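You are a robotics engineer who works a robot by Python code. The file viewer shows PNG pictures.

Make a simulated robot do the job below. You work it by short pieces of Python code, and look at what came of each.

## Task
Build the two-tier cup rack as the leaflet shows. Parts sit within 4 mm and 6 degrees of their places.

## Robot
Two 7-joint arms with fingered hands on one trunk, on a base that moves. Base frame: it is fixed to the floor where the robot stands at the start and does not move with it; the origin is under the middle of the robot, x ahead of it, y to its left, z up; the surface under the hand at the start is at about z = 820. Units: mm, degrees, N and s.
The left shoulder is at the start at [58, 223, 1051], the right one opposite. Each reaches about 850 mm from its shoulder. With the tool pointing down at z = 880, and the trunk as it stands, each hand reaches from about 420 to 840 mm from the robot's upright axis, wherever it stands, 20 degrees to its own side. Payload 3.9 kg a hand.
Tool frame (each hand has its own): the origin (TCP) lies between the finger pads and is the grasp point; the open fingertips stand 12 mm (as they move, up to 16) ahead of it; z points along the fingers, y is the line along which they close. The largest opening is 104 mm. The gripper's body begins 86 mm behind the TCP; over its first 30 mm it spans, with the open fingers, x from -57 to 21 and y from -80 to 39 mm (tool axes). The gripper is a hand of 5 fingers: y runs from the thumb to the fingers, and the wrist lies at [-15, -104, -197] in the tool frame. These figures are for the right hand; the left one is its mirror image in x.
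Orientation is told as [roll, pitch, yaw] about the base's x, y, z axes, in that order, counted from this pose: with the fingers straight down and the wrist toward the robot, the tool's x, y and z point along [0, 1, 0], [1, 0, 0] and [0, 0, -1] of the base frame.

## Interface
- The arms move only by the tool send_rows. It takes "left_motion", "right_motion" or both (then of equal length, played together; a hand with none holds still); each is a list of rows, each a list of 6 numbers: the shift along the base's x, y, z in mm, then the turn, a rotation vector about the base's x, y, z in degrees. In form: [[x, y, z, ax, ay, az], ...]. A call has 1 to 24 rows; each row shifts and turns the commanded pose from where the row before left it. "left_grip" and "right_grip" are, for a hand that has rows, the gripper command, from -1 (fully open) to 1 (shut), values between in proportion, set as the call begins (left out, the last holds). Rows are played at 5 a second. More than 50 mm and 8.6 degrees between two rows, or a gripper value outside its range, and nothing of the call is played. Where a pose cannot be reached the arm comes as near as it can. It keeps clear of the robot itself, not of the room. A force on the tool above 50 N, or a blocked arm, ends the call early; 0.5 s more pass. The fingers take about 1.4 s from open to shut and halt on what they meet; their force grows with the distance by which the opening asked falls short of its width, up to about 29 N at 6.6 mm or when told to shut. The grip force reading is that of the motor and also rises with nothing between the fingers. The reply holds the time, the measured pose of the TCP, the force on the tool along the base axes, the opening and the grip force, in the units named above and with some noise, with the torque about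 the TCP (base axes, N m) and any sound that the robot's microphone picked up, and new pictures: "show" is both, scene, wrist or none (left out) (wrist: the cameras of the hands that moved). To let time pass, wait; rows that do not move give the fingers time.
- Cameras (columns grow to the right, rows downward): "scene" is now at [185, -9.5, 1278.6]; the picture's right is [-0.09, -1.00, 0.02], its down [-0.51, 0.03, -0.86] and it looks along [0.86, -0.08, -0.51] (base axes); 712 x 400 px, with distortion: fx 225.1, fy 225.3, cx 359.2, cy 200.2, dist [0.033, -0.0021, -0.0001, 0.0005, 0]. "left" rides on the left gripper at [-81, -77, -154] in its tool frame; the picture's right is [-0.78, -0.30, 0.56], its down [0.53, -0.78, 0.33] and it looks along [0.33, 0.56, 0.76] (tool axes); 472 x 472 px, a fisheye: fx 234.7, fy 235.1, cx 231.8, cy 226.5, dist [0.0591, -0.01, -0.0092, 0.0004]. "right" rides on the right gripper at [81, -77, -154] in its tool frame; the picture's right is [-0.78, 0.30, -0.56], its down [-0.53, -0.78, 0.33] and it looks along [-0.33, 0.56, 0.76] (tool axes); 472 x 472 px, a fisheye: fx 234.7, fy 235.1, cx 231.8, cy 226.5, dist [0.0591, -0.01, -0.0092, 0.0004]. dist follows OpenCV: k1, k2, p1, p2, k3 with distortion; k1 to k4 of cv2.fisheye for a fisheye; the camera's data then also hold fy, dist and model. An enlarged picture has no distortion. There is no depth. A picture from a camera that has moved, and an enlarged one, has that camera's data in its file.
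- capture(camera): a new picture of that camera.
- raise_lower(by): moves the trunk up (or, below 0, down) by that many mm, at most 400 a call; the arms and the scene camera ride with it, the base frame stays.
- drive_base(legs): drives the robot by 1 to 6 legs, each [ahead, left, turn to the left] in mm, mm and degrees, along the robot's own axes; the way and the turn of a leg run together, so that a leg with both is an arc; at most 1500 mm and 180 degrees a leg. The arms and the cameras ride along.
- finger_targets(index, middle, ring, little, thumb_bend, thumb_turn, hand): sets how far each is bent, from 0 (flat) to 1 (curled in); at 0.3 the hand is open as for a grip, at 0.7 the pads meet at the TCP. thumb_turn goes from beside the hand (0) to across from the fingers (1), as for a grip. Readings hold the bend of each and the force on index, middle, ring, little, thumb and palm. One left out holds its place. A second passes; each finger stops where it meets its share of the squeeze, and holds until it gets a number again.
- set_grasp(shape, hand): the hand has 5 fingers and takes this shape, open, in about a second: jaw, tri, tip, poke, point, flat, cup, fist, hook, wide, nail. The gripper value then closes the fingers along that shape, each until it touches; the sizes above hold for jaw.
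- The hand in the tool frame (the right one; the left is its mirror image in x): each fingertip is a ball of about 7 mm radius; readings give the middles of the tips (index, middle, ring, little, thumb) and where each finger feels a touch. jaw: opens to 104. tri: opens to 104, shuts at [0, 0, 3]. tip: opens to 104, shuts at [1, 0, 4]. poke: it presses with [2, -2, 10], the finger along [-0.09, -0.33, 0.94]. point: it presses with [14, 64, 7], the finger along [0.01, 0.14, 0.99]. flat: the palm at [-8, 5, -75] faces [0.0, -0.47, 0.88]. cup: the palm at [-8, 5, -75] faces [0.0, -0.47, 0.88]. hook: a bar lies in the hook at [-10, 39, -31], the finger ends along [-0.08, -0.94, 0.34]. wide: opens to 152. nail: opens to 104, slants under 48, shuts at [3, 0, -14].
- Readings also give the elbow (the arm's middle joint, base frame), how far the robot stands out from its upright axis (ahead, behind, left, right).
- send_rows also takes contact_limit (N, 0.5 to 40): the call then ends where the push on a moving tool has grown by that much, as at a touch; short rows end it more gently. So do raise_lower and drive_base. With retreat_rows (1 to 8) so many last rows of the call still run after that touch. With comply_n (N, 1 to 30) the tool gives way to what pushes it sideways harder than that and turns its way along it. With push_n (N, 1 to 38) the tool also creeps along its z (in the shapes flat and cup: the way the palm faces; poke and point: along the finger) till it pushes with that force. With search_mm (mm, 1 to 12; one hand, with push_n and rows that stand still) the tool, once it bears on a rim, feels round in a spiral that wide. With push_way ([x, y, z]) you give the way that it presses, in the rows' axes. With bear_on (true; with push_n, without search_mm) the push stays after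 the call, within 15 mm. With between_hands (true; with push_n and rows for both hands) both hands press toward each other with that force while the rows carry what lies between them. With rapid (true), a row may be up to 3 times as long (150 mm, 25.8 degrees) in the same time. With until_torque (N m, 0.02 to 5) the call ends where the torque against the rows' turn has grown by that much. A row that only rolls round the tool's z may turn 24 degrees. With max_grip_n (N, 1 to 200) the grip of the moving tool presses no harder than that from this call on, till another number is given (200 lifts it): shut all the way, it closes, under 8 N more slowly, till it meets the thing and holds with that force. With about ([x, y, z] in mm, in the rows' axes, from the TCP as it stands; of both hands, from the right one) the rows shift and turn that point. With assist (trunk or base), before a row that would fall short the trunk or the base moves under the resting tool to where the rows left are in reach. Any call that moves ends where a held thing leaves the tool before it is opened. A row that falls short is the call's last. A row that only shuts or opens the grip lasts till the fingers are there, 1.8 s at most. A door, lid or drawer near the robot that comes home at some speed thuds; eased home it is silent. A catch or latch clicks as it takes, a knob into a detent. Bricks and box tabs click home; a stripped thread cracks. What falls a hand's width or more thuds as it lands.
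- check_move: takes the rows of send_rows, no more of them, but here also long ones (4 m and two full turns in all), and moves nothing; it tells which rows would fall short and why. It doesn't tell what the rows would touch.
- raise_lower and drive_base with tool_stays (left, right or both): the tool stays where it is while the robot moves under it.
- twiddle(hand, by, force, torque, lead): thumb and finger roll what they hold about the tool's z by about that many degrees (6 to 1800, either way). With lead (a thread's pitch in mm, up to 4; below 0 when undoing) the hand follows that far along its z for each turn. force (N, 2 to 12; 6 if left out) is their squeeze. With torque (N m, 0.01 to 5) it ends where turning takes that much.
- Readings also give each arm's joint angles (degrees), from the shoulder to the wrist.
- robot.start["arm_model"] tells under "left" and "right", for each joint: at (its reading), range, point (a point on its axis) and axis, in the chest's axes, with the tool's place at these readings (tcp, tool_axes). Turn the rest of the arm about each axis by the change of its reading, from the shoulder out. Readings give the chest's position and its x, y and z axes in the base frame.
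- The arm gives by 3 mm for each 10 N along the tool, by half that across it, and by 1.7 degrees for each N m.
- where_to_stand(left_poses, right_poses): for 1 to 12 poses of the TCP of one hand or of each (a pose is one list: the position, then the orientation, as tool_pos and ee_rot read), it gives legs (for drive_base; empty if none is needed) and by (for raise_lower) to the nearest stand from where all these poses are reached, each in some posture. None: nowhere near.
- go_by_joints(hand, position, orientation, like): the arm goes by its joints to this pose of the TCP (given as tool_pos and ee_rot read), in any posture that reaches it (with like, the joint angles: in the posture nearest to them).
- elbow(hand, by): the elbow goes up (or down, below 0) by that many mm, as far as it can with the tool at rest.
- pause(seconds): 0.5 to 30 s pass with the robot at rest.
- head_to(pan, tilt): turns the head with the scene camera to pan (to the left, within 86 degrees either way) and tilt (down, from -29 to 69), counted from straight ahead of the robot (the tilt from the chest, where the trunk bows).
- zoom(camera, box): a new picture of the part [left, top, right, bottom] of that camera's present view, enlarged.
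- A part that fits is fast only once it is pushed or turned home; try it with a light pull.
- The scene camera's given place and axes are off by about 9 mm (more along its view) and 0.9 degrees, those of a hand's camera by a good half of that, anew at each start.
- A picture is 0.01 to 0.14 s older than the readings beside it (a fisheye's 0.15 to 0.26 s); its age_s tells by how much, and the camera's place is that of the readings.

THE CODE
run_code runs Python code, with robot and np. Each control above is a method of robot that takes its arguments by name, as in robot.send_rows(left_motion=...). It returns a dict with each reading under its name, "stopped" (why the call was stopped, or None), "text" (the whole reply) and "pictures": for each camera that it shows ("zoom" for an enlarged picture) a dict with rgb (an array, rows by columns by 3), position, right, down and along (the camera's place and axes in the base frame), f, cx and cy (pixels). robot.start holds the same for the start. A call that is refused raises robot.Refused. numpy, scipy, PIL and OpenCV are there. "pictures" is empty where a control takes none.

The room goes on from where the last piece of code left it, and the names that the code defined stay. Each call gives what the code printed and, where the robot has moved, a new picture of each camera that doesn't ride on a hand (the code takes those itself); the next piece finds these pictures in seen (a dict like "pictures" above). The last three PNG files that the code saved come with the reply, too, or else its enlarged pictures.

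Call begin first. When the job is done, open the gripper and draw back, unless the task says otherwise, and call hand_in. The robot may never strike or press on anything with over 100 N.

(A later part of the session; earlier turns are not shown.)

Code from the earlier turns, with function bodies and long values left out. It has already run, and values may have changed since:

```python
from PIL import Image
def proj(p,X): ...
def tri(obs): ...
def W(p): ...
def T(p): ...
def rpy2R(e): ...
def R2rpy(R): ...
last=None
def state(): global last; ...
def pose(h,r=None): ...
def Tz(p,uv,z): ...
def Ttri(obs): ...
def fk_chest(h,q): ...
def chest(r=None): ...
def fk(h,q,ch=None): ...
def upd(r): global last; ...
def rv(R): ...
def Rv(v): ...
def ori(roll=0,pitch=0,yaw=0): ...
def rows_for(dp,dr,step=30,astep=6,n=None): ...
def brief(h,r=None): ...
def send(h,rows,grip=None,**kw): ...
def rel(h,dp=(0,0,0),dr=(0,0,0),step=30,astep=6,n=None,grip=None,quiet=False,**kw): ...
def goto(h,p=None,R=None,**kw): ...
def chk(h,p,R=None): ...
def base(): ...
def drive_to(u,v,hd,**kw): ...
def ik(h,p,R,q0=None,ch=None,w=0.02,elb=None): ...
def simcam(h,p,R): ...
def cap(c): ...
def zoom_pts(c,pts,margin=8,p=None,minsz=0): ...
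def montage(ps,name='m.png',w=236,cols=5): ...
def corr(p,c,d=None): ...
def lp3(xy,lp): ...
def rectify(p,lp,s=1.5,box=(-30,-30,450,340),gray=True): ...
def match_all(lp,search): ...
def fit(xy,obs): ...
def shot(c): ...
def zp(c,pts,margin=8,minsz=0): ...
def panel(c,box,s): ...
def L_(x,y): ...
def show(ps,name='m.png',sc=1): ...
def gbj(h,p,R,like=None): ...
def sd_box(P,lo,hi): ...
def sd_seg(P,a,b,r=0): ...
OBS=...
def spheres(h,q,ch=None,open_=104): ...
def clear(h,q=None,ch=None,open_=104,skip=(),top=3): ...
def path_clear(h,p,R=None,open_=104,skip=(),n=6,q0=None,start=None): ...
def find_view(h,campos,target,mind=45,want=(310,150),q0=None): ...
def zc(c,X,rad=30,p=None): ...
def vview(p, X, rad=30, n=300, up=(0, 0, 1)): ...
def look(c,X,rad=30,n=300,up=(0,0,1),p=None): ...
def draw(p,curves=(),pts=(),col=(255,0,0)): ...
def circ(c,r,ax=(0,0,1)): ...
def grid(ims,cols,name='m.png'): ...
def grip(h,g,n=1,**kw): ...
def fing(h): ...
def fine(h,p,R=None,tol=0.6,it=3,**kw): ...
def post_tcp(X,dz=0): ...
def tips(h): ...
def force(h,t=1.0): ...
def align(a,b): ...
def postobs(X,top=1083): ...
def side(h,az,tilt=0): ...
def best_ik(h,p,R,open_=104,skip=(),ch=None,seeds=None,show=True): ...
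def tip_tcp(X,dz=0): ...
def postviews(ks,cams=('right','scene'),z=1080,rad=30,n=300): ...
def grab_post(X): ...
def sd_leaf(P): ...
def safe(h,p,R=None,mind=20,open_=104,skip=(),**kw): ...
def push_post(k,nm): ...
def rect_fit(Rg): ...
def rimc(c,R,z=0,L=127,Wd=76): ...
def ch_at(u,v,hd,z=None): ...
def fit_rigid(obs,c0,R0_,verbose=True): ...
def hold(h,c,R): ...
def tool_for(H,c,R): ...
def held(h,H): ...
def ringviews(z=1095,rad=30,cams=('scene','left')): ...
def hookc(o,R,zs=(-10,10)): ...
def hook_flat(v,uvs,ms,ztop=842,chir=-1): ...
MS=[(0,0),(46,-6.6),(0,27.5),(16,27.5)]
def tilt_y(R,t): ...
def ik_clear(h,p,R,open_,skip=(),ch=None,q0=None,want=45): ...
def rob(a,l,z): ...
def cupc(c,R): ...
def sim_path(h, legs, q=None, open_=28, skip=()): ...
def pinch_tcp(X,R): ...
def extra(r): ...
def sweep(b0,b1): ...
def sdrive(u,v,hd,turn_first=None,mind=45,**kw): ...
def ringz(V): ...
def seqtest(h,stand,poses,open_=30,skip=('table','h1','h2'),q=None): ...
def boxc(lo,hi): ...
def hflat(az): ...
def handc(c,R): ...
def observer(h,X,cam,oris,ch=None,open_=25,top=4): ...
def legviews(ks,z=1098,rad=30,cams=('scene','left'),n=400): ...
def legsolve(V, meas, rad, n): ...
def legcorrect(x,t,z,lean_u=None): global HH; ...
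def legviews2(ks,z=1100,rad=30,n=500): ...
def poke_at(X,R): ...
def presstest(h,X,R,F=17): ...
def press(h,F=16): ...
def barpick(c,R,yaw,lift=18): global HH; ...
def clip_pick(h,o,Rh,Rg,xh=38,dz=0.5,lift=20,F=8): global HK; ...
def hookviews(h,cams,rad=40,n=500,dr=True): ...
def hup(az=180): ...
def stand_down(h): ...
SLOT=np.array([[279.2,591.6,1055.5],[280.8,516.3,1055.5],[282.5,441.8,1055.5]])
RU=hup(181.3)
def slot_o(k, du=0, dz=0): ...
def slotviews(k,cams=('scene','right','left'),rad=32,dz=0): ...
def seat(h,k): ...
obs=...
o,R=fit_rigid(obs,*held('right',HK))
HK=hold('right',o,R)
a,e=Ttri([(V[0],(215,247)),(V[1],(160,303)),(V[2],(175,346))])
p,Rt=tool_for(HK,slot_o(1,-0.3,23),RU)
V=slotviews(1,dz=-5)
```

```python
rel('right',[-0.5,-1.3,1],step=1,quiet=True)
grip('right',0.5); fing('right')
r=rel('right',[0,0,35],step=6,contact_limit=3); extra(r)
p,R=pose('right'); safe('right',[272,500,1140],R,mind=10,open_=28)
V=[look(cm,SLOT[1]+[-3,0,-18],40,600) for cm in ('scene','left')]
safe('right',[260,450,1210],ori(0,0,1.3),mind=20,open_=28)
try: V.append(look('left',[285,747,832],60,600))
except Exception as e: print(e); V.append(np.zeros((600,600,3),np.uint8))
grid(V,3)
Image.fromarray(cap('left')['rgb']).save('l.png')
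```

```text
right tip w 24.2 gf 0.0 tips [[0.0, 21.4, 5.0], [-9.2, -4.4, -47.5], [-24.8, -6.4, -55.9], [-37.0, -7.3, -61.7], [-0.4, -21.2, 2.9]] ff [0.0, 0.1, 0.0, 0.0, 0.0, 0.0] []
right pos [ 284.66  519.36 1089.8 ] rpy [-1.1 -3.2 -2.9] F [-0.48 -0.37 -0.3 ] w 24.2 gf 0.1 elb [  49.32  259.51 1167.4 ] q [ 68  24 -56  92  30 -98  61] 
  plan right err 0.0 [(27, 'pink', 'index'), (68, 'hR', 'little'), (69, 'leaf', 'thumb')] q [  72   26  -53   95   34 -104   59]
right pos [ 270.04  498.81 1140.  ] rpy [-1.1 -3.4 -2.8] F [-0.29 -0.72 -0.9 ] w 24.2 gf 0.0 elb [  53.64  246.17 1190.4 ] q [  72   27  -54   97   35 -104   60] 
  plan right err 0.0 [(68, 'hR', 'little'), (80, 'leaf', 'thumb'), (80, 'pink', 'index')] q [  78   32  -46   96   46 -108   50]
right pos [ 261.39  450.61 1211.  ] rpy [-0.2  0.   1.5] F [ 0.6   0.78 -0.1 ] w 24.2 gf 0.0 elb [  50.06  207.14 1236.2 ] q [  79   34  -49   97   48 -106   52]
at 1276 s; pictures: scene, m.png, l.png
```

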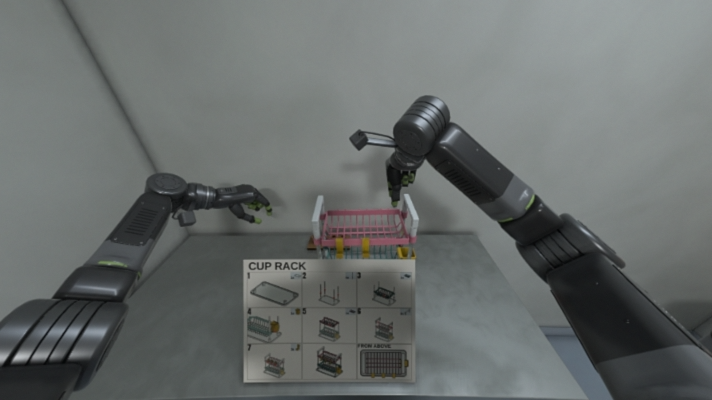

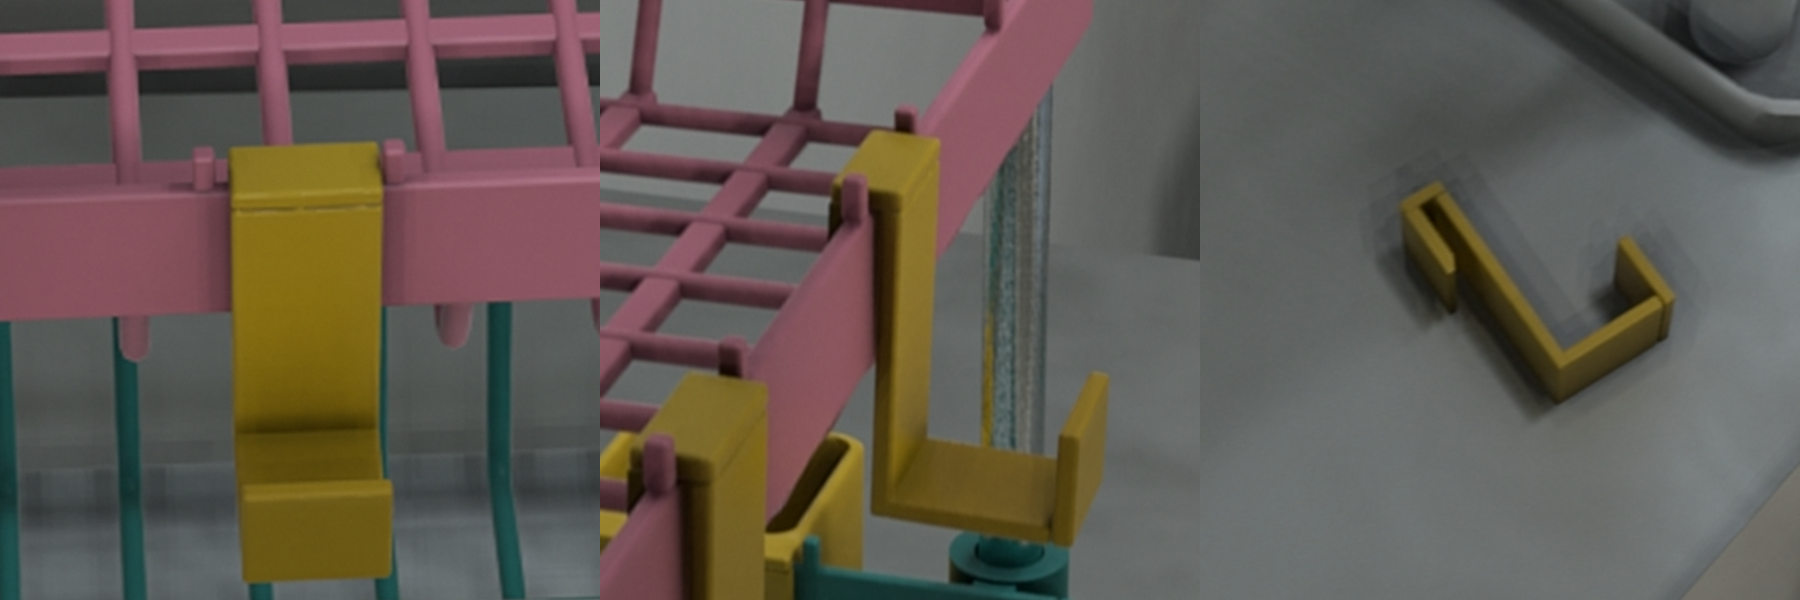

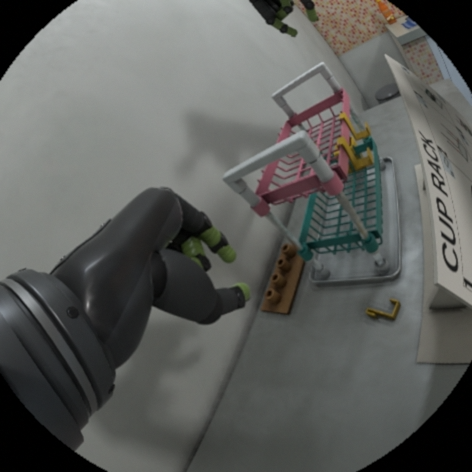

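```python
oC,RCh=hook_flat(V[2],[(358,368),(200,207),(476,298),(427,235)],MS)
XC=oC+RCh@[38,-1.8,0]; azx=np.degrees(np.arctan2(RCh[1,0],RCh[0,0])); print(XC,azx)
seedsL=[last['left_joint angles'],[60,50,-60,70,100,-50,-60],[70,30,-60,50,100,-60,-70]]
for st in ((-295,600,0,1150),(-295,680,0,1150),(-295,680,-15,1150),(-295,720,-20,1100),(-295,680,-15,1220)):
    for t in (0,-20,-38):
        Rg=tilt_y(ori(0,0,azx-90),t)
        r_=ik_clear('left',pinch_tcp(XC,Rg),Rg,25,('table',),ch_at(*st),seedsL[1])
        print(st,t,r_)
print(tilt_y(ori(0,0,azx-90),-38))
```

```text
hook [263.97 754.16] az -15.6 res [0.09 0.15 0.35 0.19]
[301.05 745.66 832.  ] -15.614621442767172
(-295, 600, 0, 1150) 0 (2.9, [(-30, 'leaf', 'fore'), (17, 'tray', 'little'), (43, 'sFL', 'knuck')], [80, 6, -93, 10, 128, -88, -107], [41.0, 839.0, 1090.0])
(-295, 600, 0, 1150) -20 (44.4, [(-43, 'leaf', 'fore'), (18, 'tray', 'little'), (37, 'sFL', 'knuck')], [79, 4, -77, 8, 109, -94, -96], [42.0, 827.0, 1091.0])
(-295, 600, 0, 1150) -38 (82.5, [(-47, 'leaf', 'fore'), (21, 'tray', 'little'), (36, 'sFL', 'knuck')], [78, 4, -73, 8, 103, -98, -86], [42.0, 824.0, 1090.0])
(-295, 680, 0, 1150) 0 (4.4, [(-10, 'leaf', 'fore'), (18, 'tray', 'little'), (43, 'sFL', 'knuck')], [79, -1, -84, 9, 119, -84, -101], [40.0, 875.0, 1089.0])
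(-295, 680, 0, 1150) -20 (46.8, [(-16, 'leaf', 'fore'), (22, 'tray', 'little'), (41, 'sFL', 'knuck')], [79, -2, -73, 8, 106, -90, -90], [40.0, 869.0, 1091.0])
(-295, 680, 0, 1150) -38 (85.1, [(-16, 'leaf', 'fore'), (28, 'tray', 'little'), (44, 'sFL', 'knuck')], [78, -2, -70, 8, 103, -94, -81], [40.0, 870.0, 1089.0])
(-295, 680, -15, 1150) 0 (0.0, [(17, 'tray', 'little'), (24, 'leaf', 'cam'), (44, 'sFL', 'knuck')], [72, 35, -75, 53, 112, -76, -80], [79.0, 986.0, 1067.0])
(-295, 680, -15, 1150) -20 (11.9, [(-20, 'leaf', 'fore'), (17, 'tray', 'little'), (43, 'sFL', 'knuck')], [77, 13, -80, 8, 116, -97, -90], [96.0, 860.0, 1083.0])
(-295, 680, -15, 1150) -38 (49.9, [(-21, 'leaf', 'fore'), (23, 'tray', 'knuck'), (41, 'sFL', 'knuck')], [77, 13, -75, 8, 111, -102, -80], [95.0, 859.0, 1080.0])
(-295, 720, -20, 1100) 0 (0.0, [(17, 'tray', 'little'), (24, 'leaf', 'cam'), (44, 'sFL', 'knuck')], [70, 39, -65, 62, 105, -79, -69], [98.0, 1019.0, 1019.0])
(-295, 720, -20, 1100) -20 (0.4, [(11, 'leaf', 'fore'), (16, 'tray', 'little'), (43, 'green', 'knuck')], [82, 20, -90, 19, 129, -97, -80], [119.0, 904.0, 1057.0])
(-295, 720, -20, 1100) -38 (35.6, [(-8, 'leaf', 'fore'), (18, 'tray', 'knuck'), (43, 'sFL', 'knuck')], [80, 15, -74, 8, 114, -106, -75], [115.0, 875.0, 1050.0])
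(-295, 680, -15, 1220) 0 (0.0, [(17, 'tray', 'little'), (24, 'leaf', 'cam'), (44, 'sFL', 'knuck')], [70, 31, -87, 44, 122, -69, -90], [81.0, 963.0, 1123.0])
(-295, 680, -15, 1220) -20 (22.8, [(-18, 'leaf', 'fore'), (19, 'tray', 'little'), (42, 'sFL', 'knuck')], [71, 12, -76, 8, 112, -90, -93], [87.0, 861.0, 1120.0])
(-295, 680, -15, 1220) -38 (61.2, [(-19, 'leaf', 'fore'), (24, 'tray', 'little'), (40, 'sFL', 'knuck')], [71, 12, -71, 8, 107, -94, -84], [87.0, 860.0, 1119.0])
[[ 0.76 -0.27 -0.59]
 [-0.21 -0.96  0.17]
 [-0.62  0.   -0.79]]
at 1276 s; pictures: none, as the robot has not moved
```

```python
sL=[[60,50,-60,70,100,-50,-60],[70,30,-60,50,100,-60,-70],[50,50,-50,100,50,-60,40]]
print('left hand lays it on the right')
for st in ((-295,150,-20,1200),(-295,50,-10,1200),(-295,150,-35,1200),(-295,250,-40,1220)):
    for X in ([170,180,836],[250,150,836]):
        for yaw in (-90,-110):
            r_=ik_clear('left',X,ori(0,0,yaw),10,('table',),ch_at(*st),sL[0]); print(st,X,yaw,r_[0],r_[1][:2],r_[2],r_[3])
print('right hand tilted pick')
for st in ((-295,330,10,1140),(-295,330,25,1140)):
    for X in ([170,180,836],[250,150,836]):
        for yaw in (90,70):
            r_=ik_clear('right',X,tilt_y(ori(0,0,yaw),38),25,('table',),ch_at(*st),[60,50,-60,70,100,-50,-60]); print(st,X,yaw,r_[0],r_[1][:2],r_[2],r_[3])
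```

```text
left hand lays it on the right
(-295, 150, -20, 1200) [170, 180, 836] -90 0.2 [(-1, 'leaf', 'fore'), (71, 'hR', 'wrist')] [100, 48, -136, 101, 127, -19, -52] [88.0, 498.0, 1225.0]
(-295, 150, -20, 1200) [170, 180, 836] -110 0.1 [(4, 'leaf', 'fore'), (55, 'hR', 'wrist')] [102, 42, -141, 93, 155, -32, -91] [101.0, 463.0, 1237.0]
(-295, 150, -20, 1200) [250, 150, 836] -90 0.1 [(16, 'leaf', 'fore'), (40, 'hR', 'fore')] [98, 36, -138, 80, 158, -27, -77] [112.0, 433.0, 1224.0]
(-295, 150, -20, 1200) [250, 150, 836] -110 0.1 [(22, 'leaf', 'fore'), (31, 'hR', 'fore')] [93, 33, -132, 68, 158, -46, -94] [117.0, 414.0, 1204.0]
(-295, 50, -10, 1200) [170, 180, 836] -90 0.1 [(18, 'leaf', 'fore'), (71, 'hR', 'wrist')] [88, 53, -118, 94, 125, -36, -65] [7.0, 479.0, 1183.0]
(-295, 50, -10, 1200) [170, 180, 836] -110 0.0 [(22, 'leaf', 'fore'), (55, 'hR', 'wrist')] [99, 42, -137, 85, 154, -44, -100] [42.0, 427.0, 1224.0]
(-295, 50, -10, 1200) [250, 150, 836] -90 0.0 [(43, 'leaf', 'fore'), (53, 'hR', 'wrist')] [39, 22, -18, 72, 63, -91, -66] [-18.0, 343.0, 973.0]
(-295, 50, -10, 1200) [250, 150, 836] -110 0.0 [(42, 'leaf', 'fore'), (62, 'hR', 'wrist')] [48, 22, -28, 59, 73, -96, -85] [13.0, 338.0, 1007.0]
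(-295, 150, -35, 1200) [170, 180, 836] -90 0.1 [(-13, 'leaf', 'fore'), (68, 'pink', 'fore')] [105, 73, -141, 113, 102, -20, -34] [109.0, 517.0, 1212.0]
(-295, 150, -35, 1200) [170, 180, 836] -110 0.1 [(-9, 'leaf', 'fore'), (49, 'hR', 'fore')] [105, 68, -141, 105, 132, -31, -75] [125.0, 493.0, 1219.0]
(-295, 150, -35, 1200) [250, 150, 836] -90 0.1 [(11, 'leaf', 'fore'), (27, 'hR', 'fore')] [103, 61, -141, 94, 139, -22, -64] [144.0, 456.0, 1224.0]
(-295, 150, -35, 1200) [250, 150, 836] -110 0.1 [(16, 'hR', 'fore'), (28, 'sFR', 'fore')] [102, 56, -141, 85, 155, -38, -92] [154.0, 428.0, 1224.0]
(-295, 250, -40, 1220) [170, 180, 836] -90 0.2 [(-15, 'leaf', 'fore'), (56, 'pink', 'fore')] [100, 60, -141, 109, 75, -12, 6] [171.0, 509.0, 1236.0]
(-295, 250, -40, 1220) [170, 180, 836] -110 0.1 [(0, 'leaf', 'fore'), (35, 'hR', 'fore')] [100, 56, -141, 102, 137, -20, -70] [176.0, 491.0, 1239.0]
(-295, 250, -40, 1220) [250, 150, 836] -90 0.1 [(12, 'hR', 'fore'), (25, 'leaf', 'fore')] [99, 51, -141, 90, 142, -15, -56] [182.0, 460.0, 1240.0]
(-295, 250, -40, 1220) [250, 150, 836] -110 0.1 [(4, 'hR', 'fore'), (18, 'sFR', 'fore')] [96, 48, -138, 80, 158, -32, -87] [185.0, 443.0, 1230.0]
right hand tilted pick
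(-295, 330, 10, 1140) [170, 180, 836] 90 0.0 [(139, 'tray', 'knuck'), (152, 'cup', 'palm')] [62, 39, -66, 58, 119, -96, -51] [25.0, -38.0, 1024.0]
(-295, 330, 10, 1140) [170, 180, 836] 70 0.0 [(161, 'tray', 'knuck'), (175, 'cup', 'knuck')] [57, 50, -64, 72, 122, -78, -37] [-12.0, -91.0, 1025.0]
(-295, 330, 10, 1140) [250, 150, 836] 90 11.7 [(158, 'cup', 'knuck'), (168, 'tray', 'knuck')] [74, 19, -63, 8, 105, -109, -76] [74.0, 75.0, 1062.0]
(-295, 330, 10, 1140) [250, 150, 836] 70 0.0 [(172, 'tray', 'index'), (174, 'cup', 'knuck')] [65, 34, -60, 35, 116, -94, -51] [41.0, -12.0, 1032.0]
(-295, 330, 25, 1140) [170, 180, 836] 90 0.0 [(139, 'tray', 'knuck'), (152, 'cup', 'palm')] [52, 65, -63, 77, 128, -86, -50] [49.0, -75.0, 1050.0]
(-295, 330, 25, 1140) [170, 180, 836] 70 0.0 [(161, 'tray', 'knuck'), (175, 'cup', 'knuck')] [46, 75, -64, 87, 134, -66, -41] [15.0, -117.0, 1076.0]
(-295, 330, 25, 1140) [250, 150, 836] 90 0.0 [(157, 'cup', 'knuck'), (159, 'wall', 'wrist')] [60, 51, -60, 44, 120, -103, -61] [90.0, -8.0, 1039.0]
(-295, 330, 25, 1140) [250, 150, 836] 70 0.0 [(172, 'tray', 'index'), (174, 'cup', 'knuck')] [51, 63, -58, 60, 129, -83, -47] [53.0, -69.0, 1046.0]
at 1276 s; pictures: none, as the robot has not moved
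```

```python
def tryik(h,X,R,st,seeds,skip=('table',),open_=25):
    best=None
    for q0 in seeds:
        r_=ik_clear(h,X,R,open_,skip,ch_at(*st),q0)
        if r_[0]<1 and (best is None or r_[1][0][0]>best[1][0][0]): best=r_
    return None if best is None else (best[1][:2],best[2],best[3])
P1=[260,900,836]
for st in ((-295,680,-15,1150),(-295,700,0,1150),(-330,700,15,1150),(-330,650,25,1150)):
    print(st)
    for nm,X,R in (('lay-130',P1,ori(0,0,-130)),('lay-150',P1,ori(0,0,-150)),('pick50',P1,tilt_y(ori(0,0,50),48)),('pick30',P1,tilt_y(ori(0,0,30),48)),('pick30far',[280,1000,836],tilt_y(ori(0,0,30),48)),('stand0',[260,930,860],tilt_y(ori(0,0,0),-42)),('top0',[260,930,860],ori(0,0,0))):
        print('   ',nm,tryik('left',X,R,st,sL))
```

```text
(-295, 680, -15, 1150)
    lay-130 ([(53, 'leaf', 'ring'), (159, 'tray', 'little')], [66, 47, -65, 54, 107, -99, -109], [48.0, 1051.0, 1060.0])
    lay-150 ([(42, 'leaf', 'little'), (155, 'tray', 'little')], [70, 40, -69, 46, 103, -109, -128], [67.0, 1018.0, 1067.0])
    pick50 ([(-36, 'leaf', 'fore'), (4, 'sFL', 'wrist')], [86, 22, -121, 58, 72, -109, 84], [102.0, 916.0, 1120.0])
    pick30 ([(-48, 'leaf', 'fore'), (11, 'tray', 'cam')], [84, 31, -112, 77, 53, -109, 78], [94.0, 962.0, 1110.0])
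    pick30far ([(-4, 'leaf', 'wrist'), (98, 'tray', 'cam')], [75, 44, -97, 78, 36, -106, 65], [62.0, 1037.0, 1082.0])
    stand0 ([(68, 'lwall', 'upper'), (100, 'leaf', 'thumb')], [50, 84, -74, 97, 119, -17, 14], [-95.0, 1191.0, 1118.0])
    top0 ([(0, 'leaf', 'cam'), (99, 'lwall', 'upper')], [40, 70, -48, 110, 44, -67, 55], [-57.0, 1160.0, 1064.0])
(-295, 700, 0, 1150)
    lay-130 ([(52, 'leaf', 'ring'), (159, 'tray', 'little')], [78, 8, -67, 8, 96, -105, -129], [40.0, 949.0, 1089.0])
    lay-150 None
    pick50 ([(-57, 'leaf', 'fore'), (4, 'sFL', 'wrist')], [78, -14, -141, 10, 86, -100, 60], [22.0, 828.0, 1067.0])
    pick30 ([(-59, 'leaf', 'fore'), (11, 'tray', 'cam')], [79, 6, -106, 54, 45, -105, 65], [40.0, 934.0, 1083.0])
    pick30far ([(-5, 'leaf', 'fore'), (98, 'tray', 'cam')], [75, 18, -96, 57, 32, -101, 56], [26.0, 1004.0, 1066.0])
    stand0 ([(100, 'leaf', 'thumb'), (100, 'lwall', 'upper')], [36, 48, -35, 86, 81, -47, 26], [-134.0, 1160.0, 978.0])
    top0 ([(0, 'leaf', 'cam'), (115, 'lwall', 'upper')], [59, 46, -63, 97, 42, -70, 48], [-71.0, 1145.0, 1032.0])
(-330, 700, 15, 1150)
    lay-130 None
    lay-150 None
    pick50 None
    pick30 None
    pick30far None
    stand0 ([(100, 'leaf', 'thumb'), (144, 'lwall', 'upper')], [64, 27, -67, 57, 101, -43, 9], [-143.0, 1115.0, 1025.0])
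    top0 ([(0, 'leaf', 'cam'), (163, 'lwall', 'upper')], [78, 22, -87, 70, 56, -55, 42], [-105.0, 1096.0, 1088.0])
(-330, 650, 25, 1150)
    lay-130 None
    lay-150 None
    pick50 None
    pick30 None
    pick30far None
    stand0 ([(100, 'leaf', 'thumb'), (182, 'lwall', 'wrist')], [70, 5, -59, 22, 107, -55, -16], [-134.0, 1001.0, 1049.0])
    top0 ([(0, 'leaf', 'cam'), (180, 'hL', 'cam')], [80, 10, -89, 53, 67, -49, 25], [-135.0, 1024.0, 1093.0])
at 1276 s; pictures: none, as the robot has not moved
```

```python
for st in ((-295,680,-15,1150),(-295,700,-8,1150),(-320,700,0,1150),(-295,680,-15,1220)):
  print(st)
  for P in ([160,990],[220,1000]):
    for nm,X,R in (('lay-90',[P[0],P[1]-70,836],ori(0,0,-90)),('pick-60',[P[0],P[1]-70,836],tilt_y(ori(0,0,-60),-38)),('stand-135',P+[860],tilt_y(ori(0,0,-135),52)),('stand-150',P+[860],tilt_y(ori(0,0,-150),52)),('top45',P+[860],ori(0,0,45)),('top30',P+[860],ori(0,0,30))):
        print('   ',P,nm,tryik('left',X,R,st,sL[:1]+sL[2:]))
```

```text
(-295, 680, -15, 1150)
    [160, 990] lay-90 ([(64, 'leaf', 'knuck'), (80, 'lwall', 'upper')], [50, 79, -64, 100, 115, -59, -68], [-76.0, 1180.0, 1103.0])
    [160, 990] pick-60 ([(69, 'leaf', 'index'), (99, 'lwall', 'upper')], [46, 71, -62, 79, 133, -71, -44], [-54.0, 1161.0, 1072.0])
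    [160, 990] stand-135 ([(55, 'lwall', 'upper'), (133, 'leaf', 'ring')], [33, 92, -64, 89, -18, 64, 3], [-127.0, 1205.0, 1148.0])
    [160, 990] stand-150 ([(75, 'lwall', 'upper'), (134, 'leaf', 'ring')], [2, 72, -8, 79, 133, -92, -166], [-121.0, 1185.0, 1046.0])
    [160, 990] top45 ([(27, 'leaf', 'cam'), (77, 'lwall', 'upper')], [41, 79, -57, 127, 39, -95, 108], [-82.0, 1182.0, 1097.0])
    [160, 990] top30 ([(31, 'leaf', 'cam'), (64, 'lwall', 'upper')], [46, 85, -64, 129, 38, -80, 97], [-103.0, 1195.0, 1126.0])
    [220, 1000] lay-90 ([(74, 'leaf', 'knuck'), (106, 'lwall', 'upper')], [52, 70, -61, 84, 114, -68, -72], [-40.0, 1153.0, 1078.0])
    [220, 1000] pick-60 ([(79, 'leaf', 'index'), (141, 'lwall', 'upper')], [52, 60, -58, 59, 127, -82, -46], [-11.0, 1119.0, 1047.0])
    [220, 1000] stand-135 ([(73, 'lwall', 'upper'), (143, 'leaf', 'ring')], [21, 78, -35, 74, 146, -76, -166], [-99.0, 1187.0, 1081.0])
    [220, 1000] stand-150 ([(77, 'lwall', 'wrist'), (144, 'leaf', 'ring')], [28, 62, -19, 60, 122, -103, -166], [-63.0, 1145.0, 1019.0])
    [220, 1000] top45 ([(42, 'leaf', 'cam'), (94, 'lwall', 'upper')], [41, 72, -50, 115, 38, -93, 97], [-63.0, 1166.0, 1071.0])
    [220, 1000] top30 ([(40, 'leaf', 'cam'), (78, 'lwall', 'upper')], [43, 79, -55, 117, 40, -79, 87], [-81.0, 1182.0, 1099.0])
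(-295, 700, -8, 1150)
    [160, 990] lay-90 ([(64, 'leaf', 'knuck'), (74, 'lwall', 'upper')], [54, 65, -64, 95, 108, -65, -63], [-79.0, 1186.0, 1067.0])
    [160, 990] pick-60 ([(69, 'leaf', 'index'), (96, 'lwall', 'upper')], [52, 58, -62, 74, 125, -75, -39], [-61.0, 1164.0, 1043.0])
    [160, 990] stand-135 ([(44, 'lwall', 'upper'), (133, 'leaf', 'ring')], [12, 70, -20, 88, 132, -74, -155], [-165.0, 1215.0, 1040.0])
    [160, 990] stand-150 ([(60, 'lwall', 'upper'), (134, 'leaf', 'ring')], [34, 67, -40, 76, 133, -89, -164], [-120.0, 1200.0, 1043.0])
    [160, 990] top45 ([(27, 'leaf', 'cam'), (76, 'lwall', 'upper')], [48, 64, -59, 122, 35, -102, 102], [-85.0, 1184.0, 1050.0])
    [160, 990] top30 ([(31, 'leaf', 'cam'), (62, 'lwall', 'upper')], [37, 67, -48, 125, 33, -92, 86], [-114.0, 1197.0, 1045.0])
    [220, 1000] lay-90 ([(74, 'leaf', 'knuck'), (106, 'lwall', 'upper')], [59, 56, -63, 79, 108, -72, -70], [-43.0, 1154.0, 1055.0])
    [220, 1000] pick-60 ([(79, 'leaf', 'index'), (145, 'lwall', 'upper')], [58, 47, -60, 52, 121, -85, -45], [-14.0, 1114.0, 1034.0])
    [220, 1000] stand-135 ([(70, 'lwall', 'upper'), (143, 'leaf', 'ring')], [34, 64, -36, 72, 130, -81, -156], [-110.0, 1189.0, 1030.0])
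    [220, 1000] stand-150 ([(77, 'lwall', 'wrist'), (144, 'leaf', 'ring')], [46, 56, -41, 56, 124, -100, -166], [-63.0, 1157.0, 1026.0])
    [220, 1000] top45 ([(42, 'leaf', 'cam'), (93, 'lwall', 'upper')], [52, 59, -59, 109, 35, -97, 94], [-62.0, 1166.0, 1046.0])
    [220, 1000] top30 ([(40, 'leaf', 'cam'), (80, 'lwall', 'upper')], [44, 62, -50, 112, 34, -88, 79], [-87.0, 1180.0, 1038.0])
(-320, 700, 0, 1150)
    [160, 990] lay-90 ([(64, 'leaf', 'knuck'), (105, 'lwall', 'upper')], [61, 48, -66, 81, 105, -72, -67], [-99.0, 1154.0, 1046.0])
    [160, 990] pick-60 ([(69, 'leaf', 'index'), (141, 'lwall', 'upper')], [60, 40, -63, 55, 119, -84, -42], [-74.0, 1119.0, 1027.0])
    [160, 990] stand-135 ([(71, 'lwall', 'upper'), (133, 'leaf', 'ring')], [40, 56, -40, 75, 125, -81, -152], [-171.0, 1188.0, 1013.0])
    [160, 990] stand-150 ([(87, 'lwall', 'wrist'), (134, 'leaf', 'ring')], [50, 49, -45, 60, 122, -99, -163], [-125.0, 1160.0, 1015.0])
    [160, 990] top45 ([(27, 'leaf', 'cam'), (103, 'lwall', 'upper')], [52, 49, -59, 110, 30, -102, 91], [-118.0, 1156.0, 1017.0])
    [160, 990] top30 ([(31, 'leaf', 'cam'), (90, 'lwall', 'upper')], [46, 52, -52, 113, 30, -93, 76], [-142.0, 1169.0, 1009.0])
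    [220, 1000] lay-90 ([(74, 'leaf', 'knuck'), (148, 'lwall', 'upper')], [66, 38, -65, 60, 105, -78, -76], [-58.0, 1111.0, 1048.0])
    [220, 1000] pick-60 None
    [220, 1000] stand-135 ([(78, 'lwall', 'wrist'), (143, 'leaf', 'ring')], [52, 46, -43, 54, 120, -90, -157], [-111.0, 1148.0, 1015.0])
    [220, 1000] stand-150 ([(77, 'lwall', 'wrist'), (144, 'leaf', 'ring')], [77, 37, -104, 28, -21, 101, -4], [-42.0, 1106.0, 1086.0])
    [220, 1000] top45 ([(42, 'leaf', 'cam'), (121, 'lwall', 'upper')], [59, 44, -63, 96, 32, -95, 86], [-89.0, 1138.0, 1031.0])
    [220, 1000] top30 ([(40, 'leaf', 'cam'), (107, 'lwall', 'upper')], [54, 48, -57, 99, 32, -86, 72], [-110.0, 1152.0, 1022.0])
(-295, 680, -15, 1220)
    [160, 990] lay-90 ([(64, 'leaf', 'knuck'), (90, 'lwall', 'upper')], [43, 74, -66, 94, 114, -53, -74], [-67.0, 1169.0, 1145.0])
    [160, 990] pick-60 ([(69, 'leaf', 'index'), (118, 'lwall', 'upper')], [39, 65, -60, 70, 132, -69, -51], [-46.0, 1142.0, 1105.0])
    [160, 990] stand-135 ([(88, 'lwall', 'wrist'), (133, 'leaf', 'ring')], [-12, 57, 10, 82, 120, -83, -160], [-168.0, 1163.0, 1045.0])
    [160, 990] stand-150 ([(87, 'lwall', 'wrist'), (134, 'leaf', 'ring')], [5, 51, 8, 70, 107, -105, -166], [-122.0, 1128.0, 1017.0])
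    [160, 990] top45 ([(27, 'leaf', 'cam'), (86, 'lwall', 'upper')], [29, 74, -55, 122, 29, -89, 110], [-83.0, 1174.0, 1131.0])
    [160, 990] top30 ([(31, 'leaf', 'cam'), (72, 'lwall', 'upper')], [31, 80, -60, 123, 27, -75, 101], [-96.0, 1188.0, 1161.0])
    [220, 1000] lay-90 ([(74, 'leaf', 'knuck'), (119, 'lwall', 'upper')], [46, 65, -62, 78, 113, -62, -79], [-35.0, 1140.0, 1120.0])
    [220, 1000] pick-60 ([(79, 'leaf', 'index'), (169, 'lwall', 'wrist')], [47, 53, -56, 47, 125, -82, -55], [-2.0, 1091.0, 1083.0])
    [220, 1000] stand-135 ([(78, 'lwall', 'wrist'), (143, 'leaf', 'ring')], [11, 62, -15, 65, 127, -83, -166], [-102.0, 1156.0, 1070.0])
    [220, 1000] stand-150 ([(77, 'lwall', 'wrist'), (144, 'leaf', 'ring')], [55, 66, -83, 49, -27, 90, -8], [-28.0, 1140.0, 1135.0])
    [220, 1000] top45 ([(42, 'leaf', 'cam'), (103, 'lwall', 'upper')], [31, 68, -49, 109, 30, -87, 100], [-67.0, 1157.0, 1108.0])
    [220, 1000] top30 ([(40, 'leaf', 'cam'), (87, 'lwall', 'upper')], [28, 73, -48, 111, 30, -74, 89], [-83.0, 1173.0, 1128.0])
at 1276 s; pictures: none, as the robot has not moved
```

```python
safe('right',rob(350,-300,1300),ori(0,-30,20),mind=40,open_=28)
safe('left',[250,860,1260],ori(0,-30,-40),mind=40,open_=25)
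r=upd(robot.head_to(pan=-86,tilt=35))
ps=shot('scene'); Image.fromarray(ps['rgb']).resize((1424,800)).save('m.png')
for st in ((-295,-50,0,1200),(-295,-30,-10,1200),(-295,0,5,1200),(-330,-30,0,1200)):
    for X in ([170,170,836],[200,130,836]):
        for yaw in (-90,-110):
            print(st,X,yaw,tryik('left',X,ori(0,0,yaw),st,sL[:2]))
```

```text
plan right err 5.7 [(102, 'hR', 'ring'), (129, 'leaf', 'thumb'), (135, 'sFR', 'ring')] q [ 40  67  16 141  74 -94  38]
Traceback (most recent call last):
  File "code216", line 1, in <module>
    safe('right',rob(350,-300,1300),ori(0,-30,20),mind=40,open_=28)
    ~~~~^^^^^^^^^^^^^^^^^^^^^^^^^^^^^^^^^^^^^^^^^^^^^^^^^^^^^^^^^^^
  File "code70", line 11, in safe
    if e>2 or d<mind: raise RuntimeError('unsafe plan')
                      ^^^^^^^^^^^^^^^^^^^^^^^^^^^^^^^^^
RuntimeError: unsafe plan
at 1276 s; pictures: none, as the robot has not moved
```

```python
safe('right',rob(410,-300,1300),ori(0,-30,25),mind=40,open_=28)
safe('left',[250,860,1260],ori(0,-30,-40),mind=40,open_=25)
r=upd(robot.head_to(pan=-80,tilt=45))
ps=shot('scene'); Image.fromarray(ps['rgb']).resize((1424,800)).save('m.png')
for st in ((-295,-50,0,1200),(-295,-30,-10,1200),(-295,0,5,1200),(-330,-30,0,1200)):
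    for X in ([170,170,836],[200,130,836]):
        for yaw in (-90,-110):
            print(st,X,yaw,tryik('left',X,ori(0,0,yaw),st,sL[:2]))
```

```text
plan right err 0.0 [(99, 'hR', 'ring'), (131, 'leaf', 'thumb'), (133, 'sFR', 'ring')] q [ 57  87 -22 132  75 -62  38]
right pos [ 145.72  322.88 1300.3 ] rpy [  0.2 -30.   25. ] F [-0.13 -0.18  0.3 ] w 24.2 gf 0.1 elb [-153.18   -0.44 1270.4 ] q [ 51  85 -14 132  75 -64  38] 
  plan left err 0.0 [(116, 'leaf', 'thumb'), (125, 'hL', 'index'), (142, 'sFL', 'index')] q [ 71  34 -27  71  88 -72 -32]
left pos [ 243.04  861.51 1262.4 ] rpy [  0.4 -29.9 -40.1] F [ 0.71  0.15 -0.5 ] w 20.3 gf 0.1 elb [-134.93  987.22 1196.7 ] q [ 71  36 -27  73  88 -72 -30] 
(-295, -50, 0, 1200) [170, 170, 836] -90 ([(45, 'leaf', 'fore'), (77, 'hR', 'wrist')], [56, 48, -67, 80, 104, -67, -70], [-86.0, 403.0, 1077.0])
(-295, -50, 0, 1200) [170, 170, 836] -110 ([(48, 'leaf', 'fore'), (63, 'hR', 'wrist')], [59, 42, -68, 70, 106, -81, -90], [-58.0, 375.0, 1076.0])
(-295, -50, 0, 1200) [200, 130, 836] -90 ([(66, 'leaf', 'fore'), (89, 'hR', 'wrist')], [59, 40, -68, 73, 102, -68, -69], [-54.0, 368.0, 1072.0])
(-295, -50, 0, 1200) [200, 130, 836] -110 ([(74, 'leaf', 'fore'), (87, 'hR', 'wrist')], [62, 33, -69, 62, 105, -82, -89], [-29.0, 335.0, 1074.0])
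(-295, -30, -10, 1200) [170, 170, 836] -90 ([(36, 'leaf', 'fore'), (77, 'hR', 'wrist')], [63, 63, -84, 91, 113, -53, -68], [-50.0, 440.0, 1128.0])
(-295, -30, -10, 1200) [170, 170, 836] -110 ([(33, 'leaf', 'fore'), (63, 'hR', 'wrist')], [71, 58, -93, 83, 122, -64, -89], [-20.0, 416.0, 1139.0])
(-295, -30, -10, 1200) [200, 130, 836] -90 ([(49, 'leaf', 'fore'), (89, 'hR', 'wrist')], [54, 54, -67, 85, 103, -61, -62], [-30.0, 405.0, 1084.0])
(-295, -30, -10, 1200) [200, 130, 836] -110 ([(50, 'leaf', 'fore'), (87, 'hR', 'wrist')], [57, 47, -66, 75, 106, -75, -83], [-7.0, 377.0, 1079.0])
(-295, 0, 5, 1200) [170, 170, 836] -90 ([(43, 'leaf', 'fore'), (77, 'hR', 'wrist')], [51, 33, -55, 77, 90, -75, -65], [-89.0, 404.0, 1031.0])
(-295, 0, 5, 1200) [170, 170, 836] -110 ([(43, 'leaf', 'fore'), (63, 'hR', 'wrist')], [59, 28, -64, 66, 98, -84, -86], [-57.0, 384.0, 1055.0])
(-295, 0, 5, 1200) [200, 130, 836] -90 ([(61, 'leaf', 'fore'), (89, 'hR', 'wrist')], [62, 28, -70, 68, 98, -68, -66], [-49.0, 379.0, 1064.0])
(-295, 0, 5, 1200) [200, 130, 836] -110 ([(70, 'leaf', 'fore'), (87, 'hR', 'wrist')], [65, 20, -71, 55, 103, -81, -88], [-26.0, 343.0, 1073.0])
(-330, -30, 0, 1200) [170, 170, 836] -90 ([(48, 'leaf', 'fore'), (77, 'hR', 'wrist')], [59, 41, -67, 71, 103, -69, -72], [-91.0, 392.0, 1074.0])
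(-330, -30, 0, 1200) [170, 170, 836] -110 ([(55, 'leaf', 'fore'), (63, 'hR', 'wrist')], [62, 34, -68, 59, 105, -83, -92], [-65.0, 358.0, 1077.0])
(-330, -30, 0, 1200) [200, 130, 836] -90 ([(74, 'leaf', 'fore'), (89, 'hR', 'wrist')], [61, 32, -67, 62, 101, -70, -72], [-63.0, 350.0, 1070.0])
(-330, -30, 0, 1200) [200, 130, 836] -110 ([(87, 'hR', 'wrist'), (89, 'leaf', 'fore')], [65, 24, -68, 47, 103, -84, -94], [-37.0, 309.0, 1080.0])
at 1283 s; pictures: scene, m.png
```

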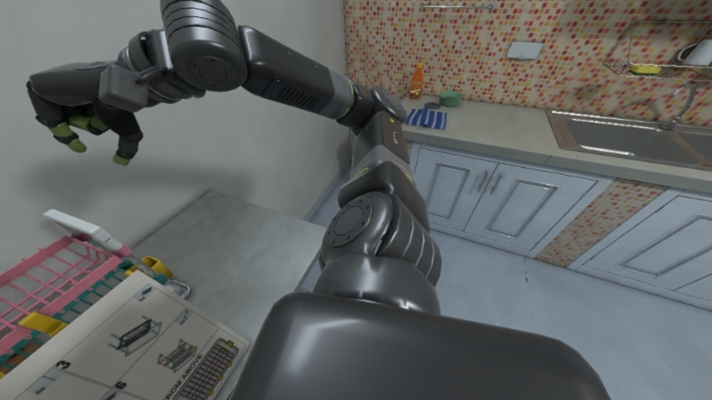

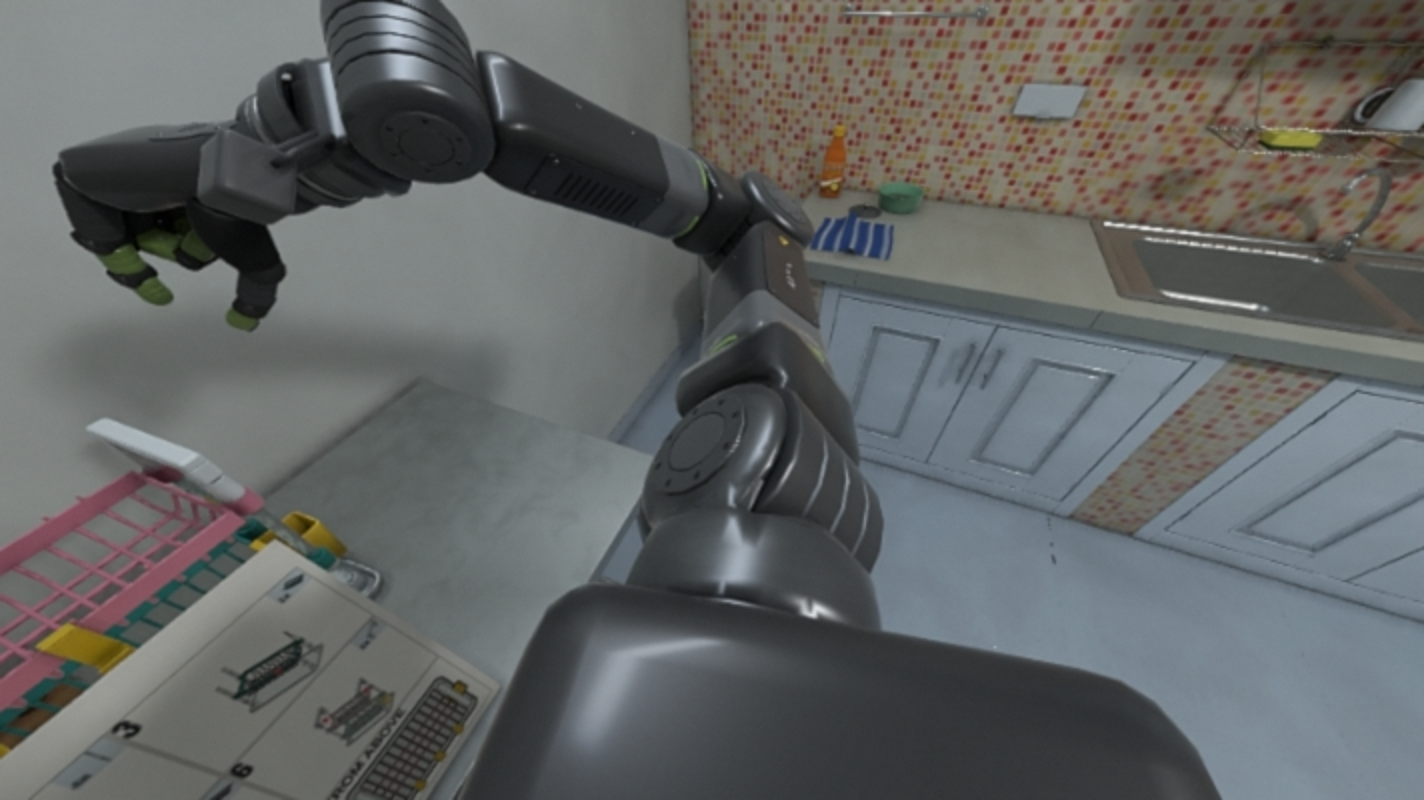

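```python
print(Tz(ps,[(430,233),(570,270),(700,308)],0), Tz(ps,[(410,131),(550,156),(700,181)],880))
r=upd(robot.head_to(pan=15,tilt=35))
RgC=ori(0,0,azx-90)
seq=[([330,860,1150],ori(0,-20,-80)),([330,800,1000],ori(0,0,-100)),(XC+[0,0,60],RgC),(pinch_tcp(XC,RgC),RgC)]
for st in ((-295,680,-15,1150),(-295,680,-20,1150),(-295,690,-22,1180),(-295,700,-18,1120)):
    for q0 in ([70,35,-28,72,88,-71,-30],[72,35,-75,53,112,-76,-80]):
        seqtest('left',st,seq,25,('table','tray'),q=q0)
```

```text
[[ -390.3   -805.33     0.  ]
 [-1327.11  -845.04     0.  ]
 [-1952.28  -845.05     0.  ]] [[ -111.73  -713.13   880.  ]
 [ -752.42  -699.84   880.  ]
 [-1226.31  -693.54   880.  ]]
(-295, 680, -15, 1150)
     (np.float64(0.0), [80, 43, -26, 54, 97, -99, -51])
     (np.float64(0.0), (85, 'leaf', 'fore'), [76, 32, -40, 48, 88, -102, -70])
     (np.float64(0.0), (33, 'leaf', 'cam'), [64, 29, -41, 56, 87, -93, -73])
     (np.float64(0.0), (24, 'leaf', 'cam'), [60, 28, -42, 52, 86, -89, -79])
(-295, 680, -15, 1150)
     (np.float64(0.0), [94, 52, -63, 54, 123, -86, -56])
     (np.float64(0.0), (87, 'hL', 'knuck'), [88, 38, -72, 48, 114, -90, -73])
     (np.float64(0.0), (33, 'leaf', 'cam'), [77, 36, -74, 56, 112, -80, -75])
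     (np.float64(0.0), (24, 'leaf', 'cam'), [72, 34, -75, 52, 112, -76, -81])
(-295, 680, -20, 1150)
     (np.float64(0.0), [76, 51, -23, 61, 100, -99, -48])
     (np.float64(0.0), (87, 'hL', 'knuck'), [72, 40, -36, 57, 90, -102, -66])
     (np.float64(0.0), (33, 'leaf', 'cam'), [59, 37, -38, 63, 89, -93, -70])
     (np.float64(0.0), (24, 'leaf', 'cam'), [55, 36, -39, 60, 87, -88, -75])
(-295, 680, -20, 1150)
     (np.float64(0.0), [92, 61, -61, 61, 124, -85, -53])
     (np.float64(0.0), (87, 'hL', 'knuck'), [86, 48, -71, 57, 114, -89, -69])
     (np.float64(0.0), (33, 'leaf', 'cam'), [75, 45, -73, 63, 113, -78, -73])
     (np.float64(0.0), (24, 'leaf', 'cam'), [69, 43, -74, 60, 112, -74, -77])
(-295, 690, -22, 1180)
     (np.float64(0.0), [68, 54, -20, 67, 102, -95, -47])
     (np.float64(0.0), (87, 'hL', 'knuck'), [66, 43, -35, 60, 90, -99, -66])
     (np.float64(0.0), (33, 'leaf', 'cam'), [55, 38, -37, 64, 88, -90, -70])
     (np.float64(0.0), (24, 'leaf', 'cam'), [51, 36, -38, 60, 87, -85, -76])
(-295, 690, -22, 1180)
     (np.float64(0.0), [87, 66, -61, 67, 125, -80, -53])
     (np.float64(0.0), (87, 'hL', 'knuck'), [82, 51, -71, 60, 114, -85, -69])
     (np.float64(0.0), (33, 'leaf', 'cam'), [71, 47, -73, 64, 113, -74, -73])
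     (np.float64(0.0), (24, 'leaf', 'cam'), [66, 44, -74, 60, 113, -70, -79])
(-295, 700, -18, 1120)
     (np.float64(0.0), [83, 45, -26, 57, 97, -100, -46])
     (np.float64(0.0), (87, 'hL', 'knuck'), [78, 34, -39, 52, 89, -104, -65])
     (np.float64(0.0), (33, 'leaf', 'cam'), [64, 32, -40, 61, 88, -95, -67])
     (np.float64(0.0), (24, 'leaf', 'cam'), [60, 31, -41, 58, 87, -90, -72])
(-295, 700, -18, 1120)
     (np.float64(0.0), [97, 54, -62, 57, 122, -86, -51])
     (np.float64(0.0), (87, 'hL', 'knuck'), [90, 41, -72, 52, 114, -91, -68])
     (np.float64(0.0), (33, 'leaf', 'cam'), [79, 40, -73, 61, 112, -80, -70])
     (np.float64(0.0), (24, 'leaf', 'cam'), [73, 38, -74, 58, 112, -76, -74])
at 1285 s; pictures: scene
```

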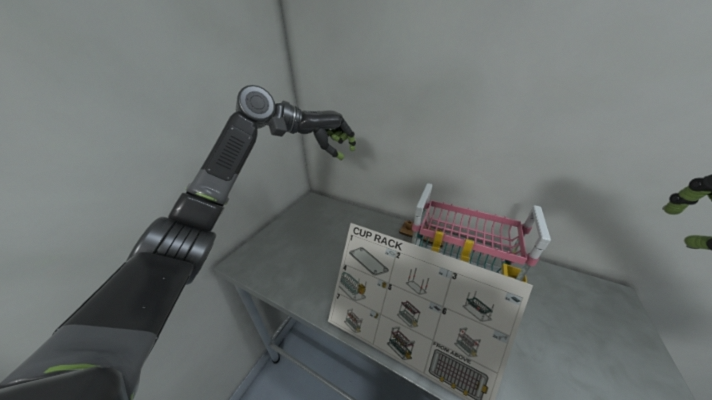

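```python
OBS['counter']=lambda P: sd_box(P,[-3000,-1500,0],[100,-690,900])
OBS['hooks']=lambda P: sd_box(P,[245,428,1008],[288,606,1063])
sdrive(-295,690,-22,turn_first=True)
brief('left'); brief('right')
safe('left',[330,870,1260],ori(0,-20,-80),mind=40,open_=25)
print(clear('left',None,ch_at(*base(),1150),25),clear('right',None,ch_at(*base(),1150),25))
r=upd(robot.raise_lower(by=-115)); extra(r); print(chest()[0])
r=upd(robot.head_to(pan=30,tilt=40))
grip('left',0.45,max_grip_n=8)
safe('left',[330,810,1000],ori(0,0,-100),mind=40,open_=28)
print(clear('left',top=6,open_=28))
V=[look('left',XC+[-15,0,0],50,600)]; grid([draw(V[0],hookc(oC,RCh))],1)
```

```text
sweep {False: (104, 'lwall', 'wrist', 'left'), True: (84, 'leaf', 'upper', 'left')}
base [-314.01  530.6   -22.1 ] None
base [-298.55  686.73  -22.1 ] None
left pos [ 352.33  650.28 1262.3 ] rpy [  0.4 -29.9 -74.3] F [ 0.6   0.78 -0.1 ] w 20.3 gf 0.0 elb [ 110.08  968.13 1197.9 ] q [ 71  36 -27  73  88 -72 -30] 
right pos [ -30.71  262.33 1300.3 ] rpy [  0.2 -30.1  -9.1] F [-0.38  0.93  0.6 ] w 24.2 gf 0.0 elb [-453.43  162.75 1261.7 ] q [ 52  85 -14 132  75 -64  38] 
  plan left err 0.0 [(125, 'hL', 'thumb'), (155, 'leaf', 'upper'), (166, 'sFL', 'thumb')] q [ 72  54 -21  63 101 -97 -47]
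left pos [ 329.55  869.88 1261.  ] rpy [ -0.2 -20.2 -80. ] F [ 0.65  0.69 -0.2 ] w 20.3 gf 0.0 elb [  76.   1058.56 1226.7 ] q [ 72  53 -20  64 100 -98 -47] 
[(150, 'leaf', 'index'), (173, 'hL', 'index'), (189, 'sFL', 'index')] [(247, 'leaf', 'index'), (317, 'hR', 'index'), (323, 'hooks', 'index')]
[-308.82  695.3  1154.3 ]
  plan left err 0.0 [(93, 'leaf', 'fore'), (96, 'hL', 'knuck'), (107, 'sBL', 'knuck')] q [  67   40  -22   64   83 -108  -63]
left pos [328.45 809.72 998.5 ] rpy [ -0.2  -0.1 -99.8] F [ 0.77 -0.16 -0.2 ] w 27.5 gf 0.0 elb [ 106.37 1000.86 1063.3 ] q [  68   44  -28   65   88 -105  -62] 
[(98, 'hL', 'knuck'), (101, 'leaf', 'fore'), (109, 'sBL', 'knuck'), (113, 'sFL', 'knuck'), (116, 'pink', 'knuck'), (144, 'green', 'ring')]
at 1298 s; pictures: scene, m.png
```

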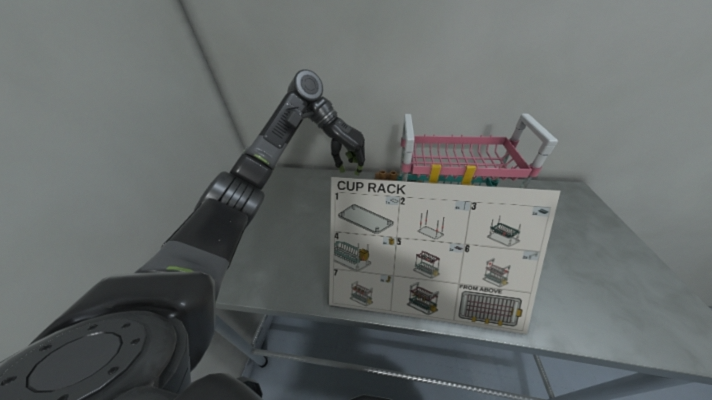

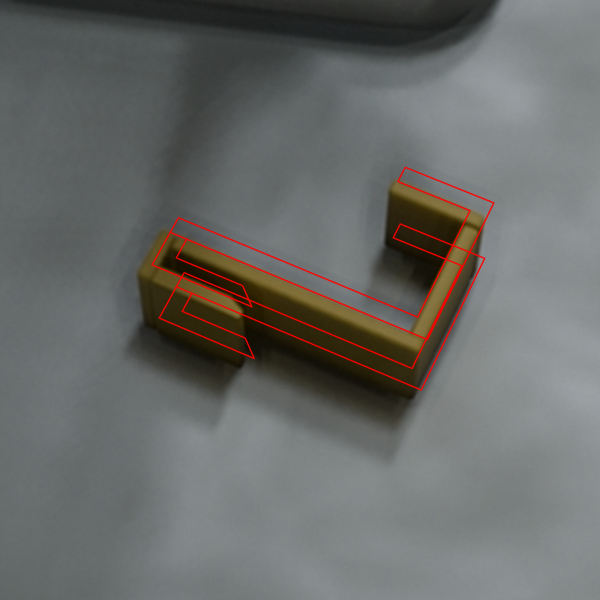

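```python
oC,RCh=hook_flat(V[0],[(421,350),(137,273),(485,217),(398,180)],MS)
XC=oC+RCh@[38,-1.8,0]; azx=np.degrees(np.arctan2(RCh[1,0],RCh[0,0])); RgC=ori(0,0,azx-90)
safe('left',pinch_tcp(XC,RgC)+[0,0,50],RgC,mind=25,open_=28,step=15)
print(clear('left',top=6,open_=28)); path_clear('left',pinch_tcp(XC,RgC),RgC,28,('table',))
V=[look('left',XC+[-15,0,0],50,600),look('scene',[230,850,1020],150,600)]; grid([draw(V[0],hookc(oC,RCh)),V[1]],2)
```

```text
hook [265.3  756.71] az -16.4 res [0.83 0.8  0.28 0.29]
  plan left err 0.0 [(35, 'leaf', 'cam'), (37, 'tray', 'ring'), (45, 'sFL', 'knuck')] q [ 56  38 -31  69  85 -95 -68]
left pos [303.17 748.74 887.4 ] rpy [  -0.1   -0.2 -106.5] F [-0.18  0.13  0.4 ] w 27.5 gf 0.0 elb [  87.01  984.7  1007.6 ] q [ 56  38 -30  69  85 -95 -68] 
[(36, 'leaf', 'cam'), (40, 'tray', 'ring'), (48, 'sFL', 'knuck'), (56, 'green', 'little'), (57, 'table', 'thumb'), (67, 'pink', 'palm')]
  plan left err 0.0 [(17, 'tray', 'little'), (27, 'leaf', 'cam'), (45, 'sFL', 'knuck')] q [ 52  37 -31  66  83 -91 -73]
at 1300 s; pictures: scene, m.png
```

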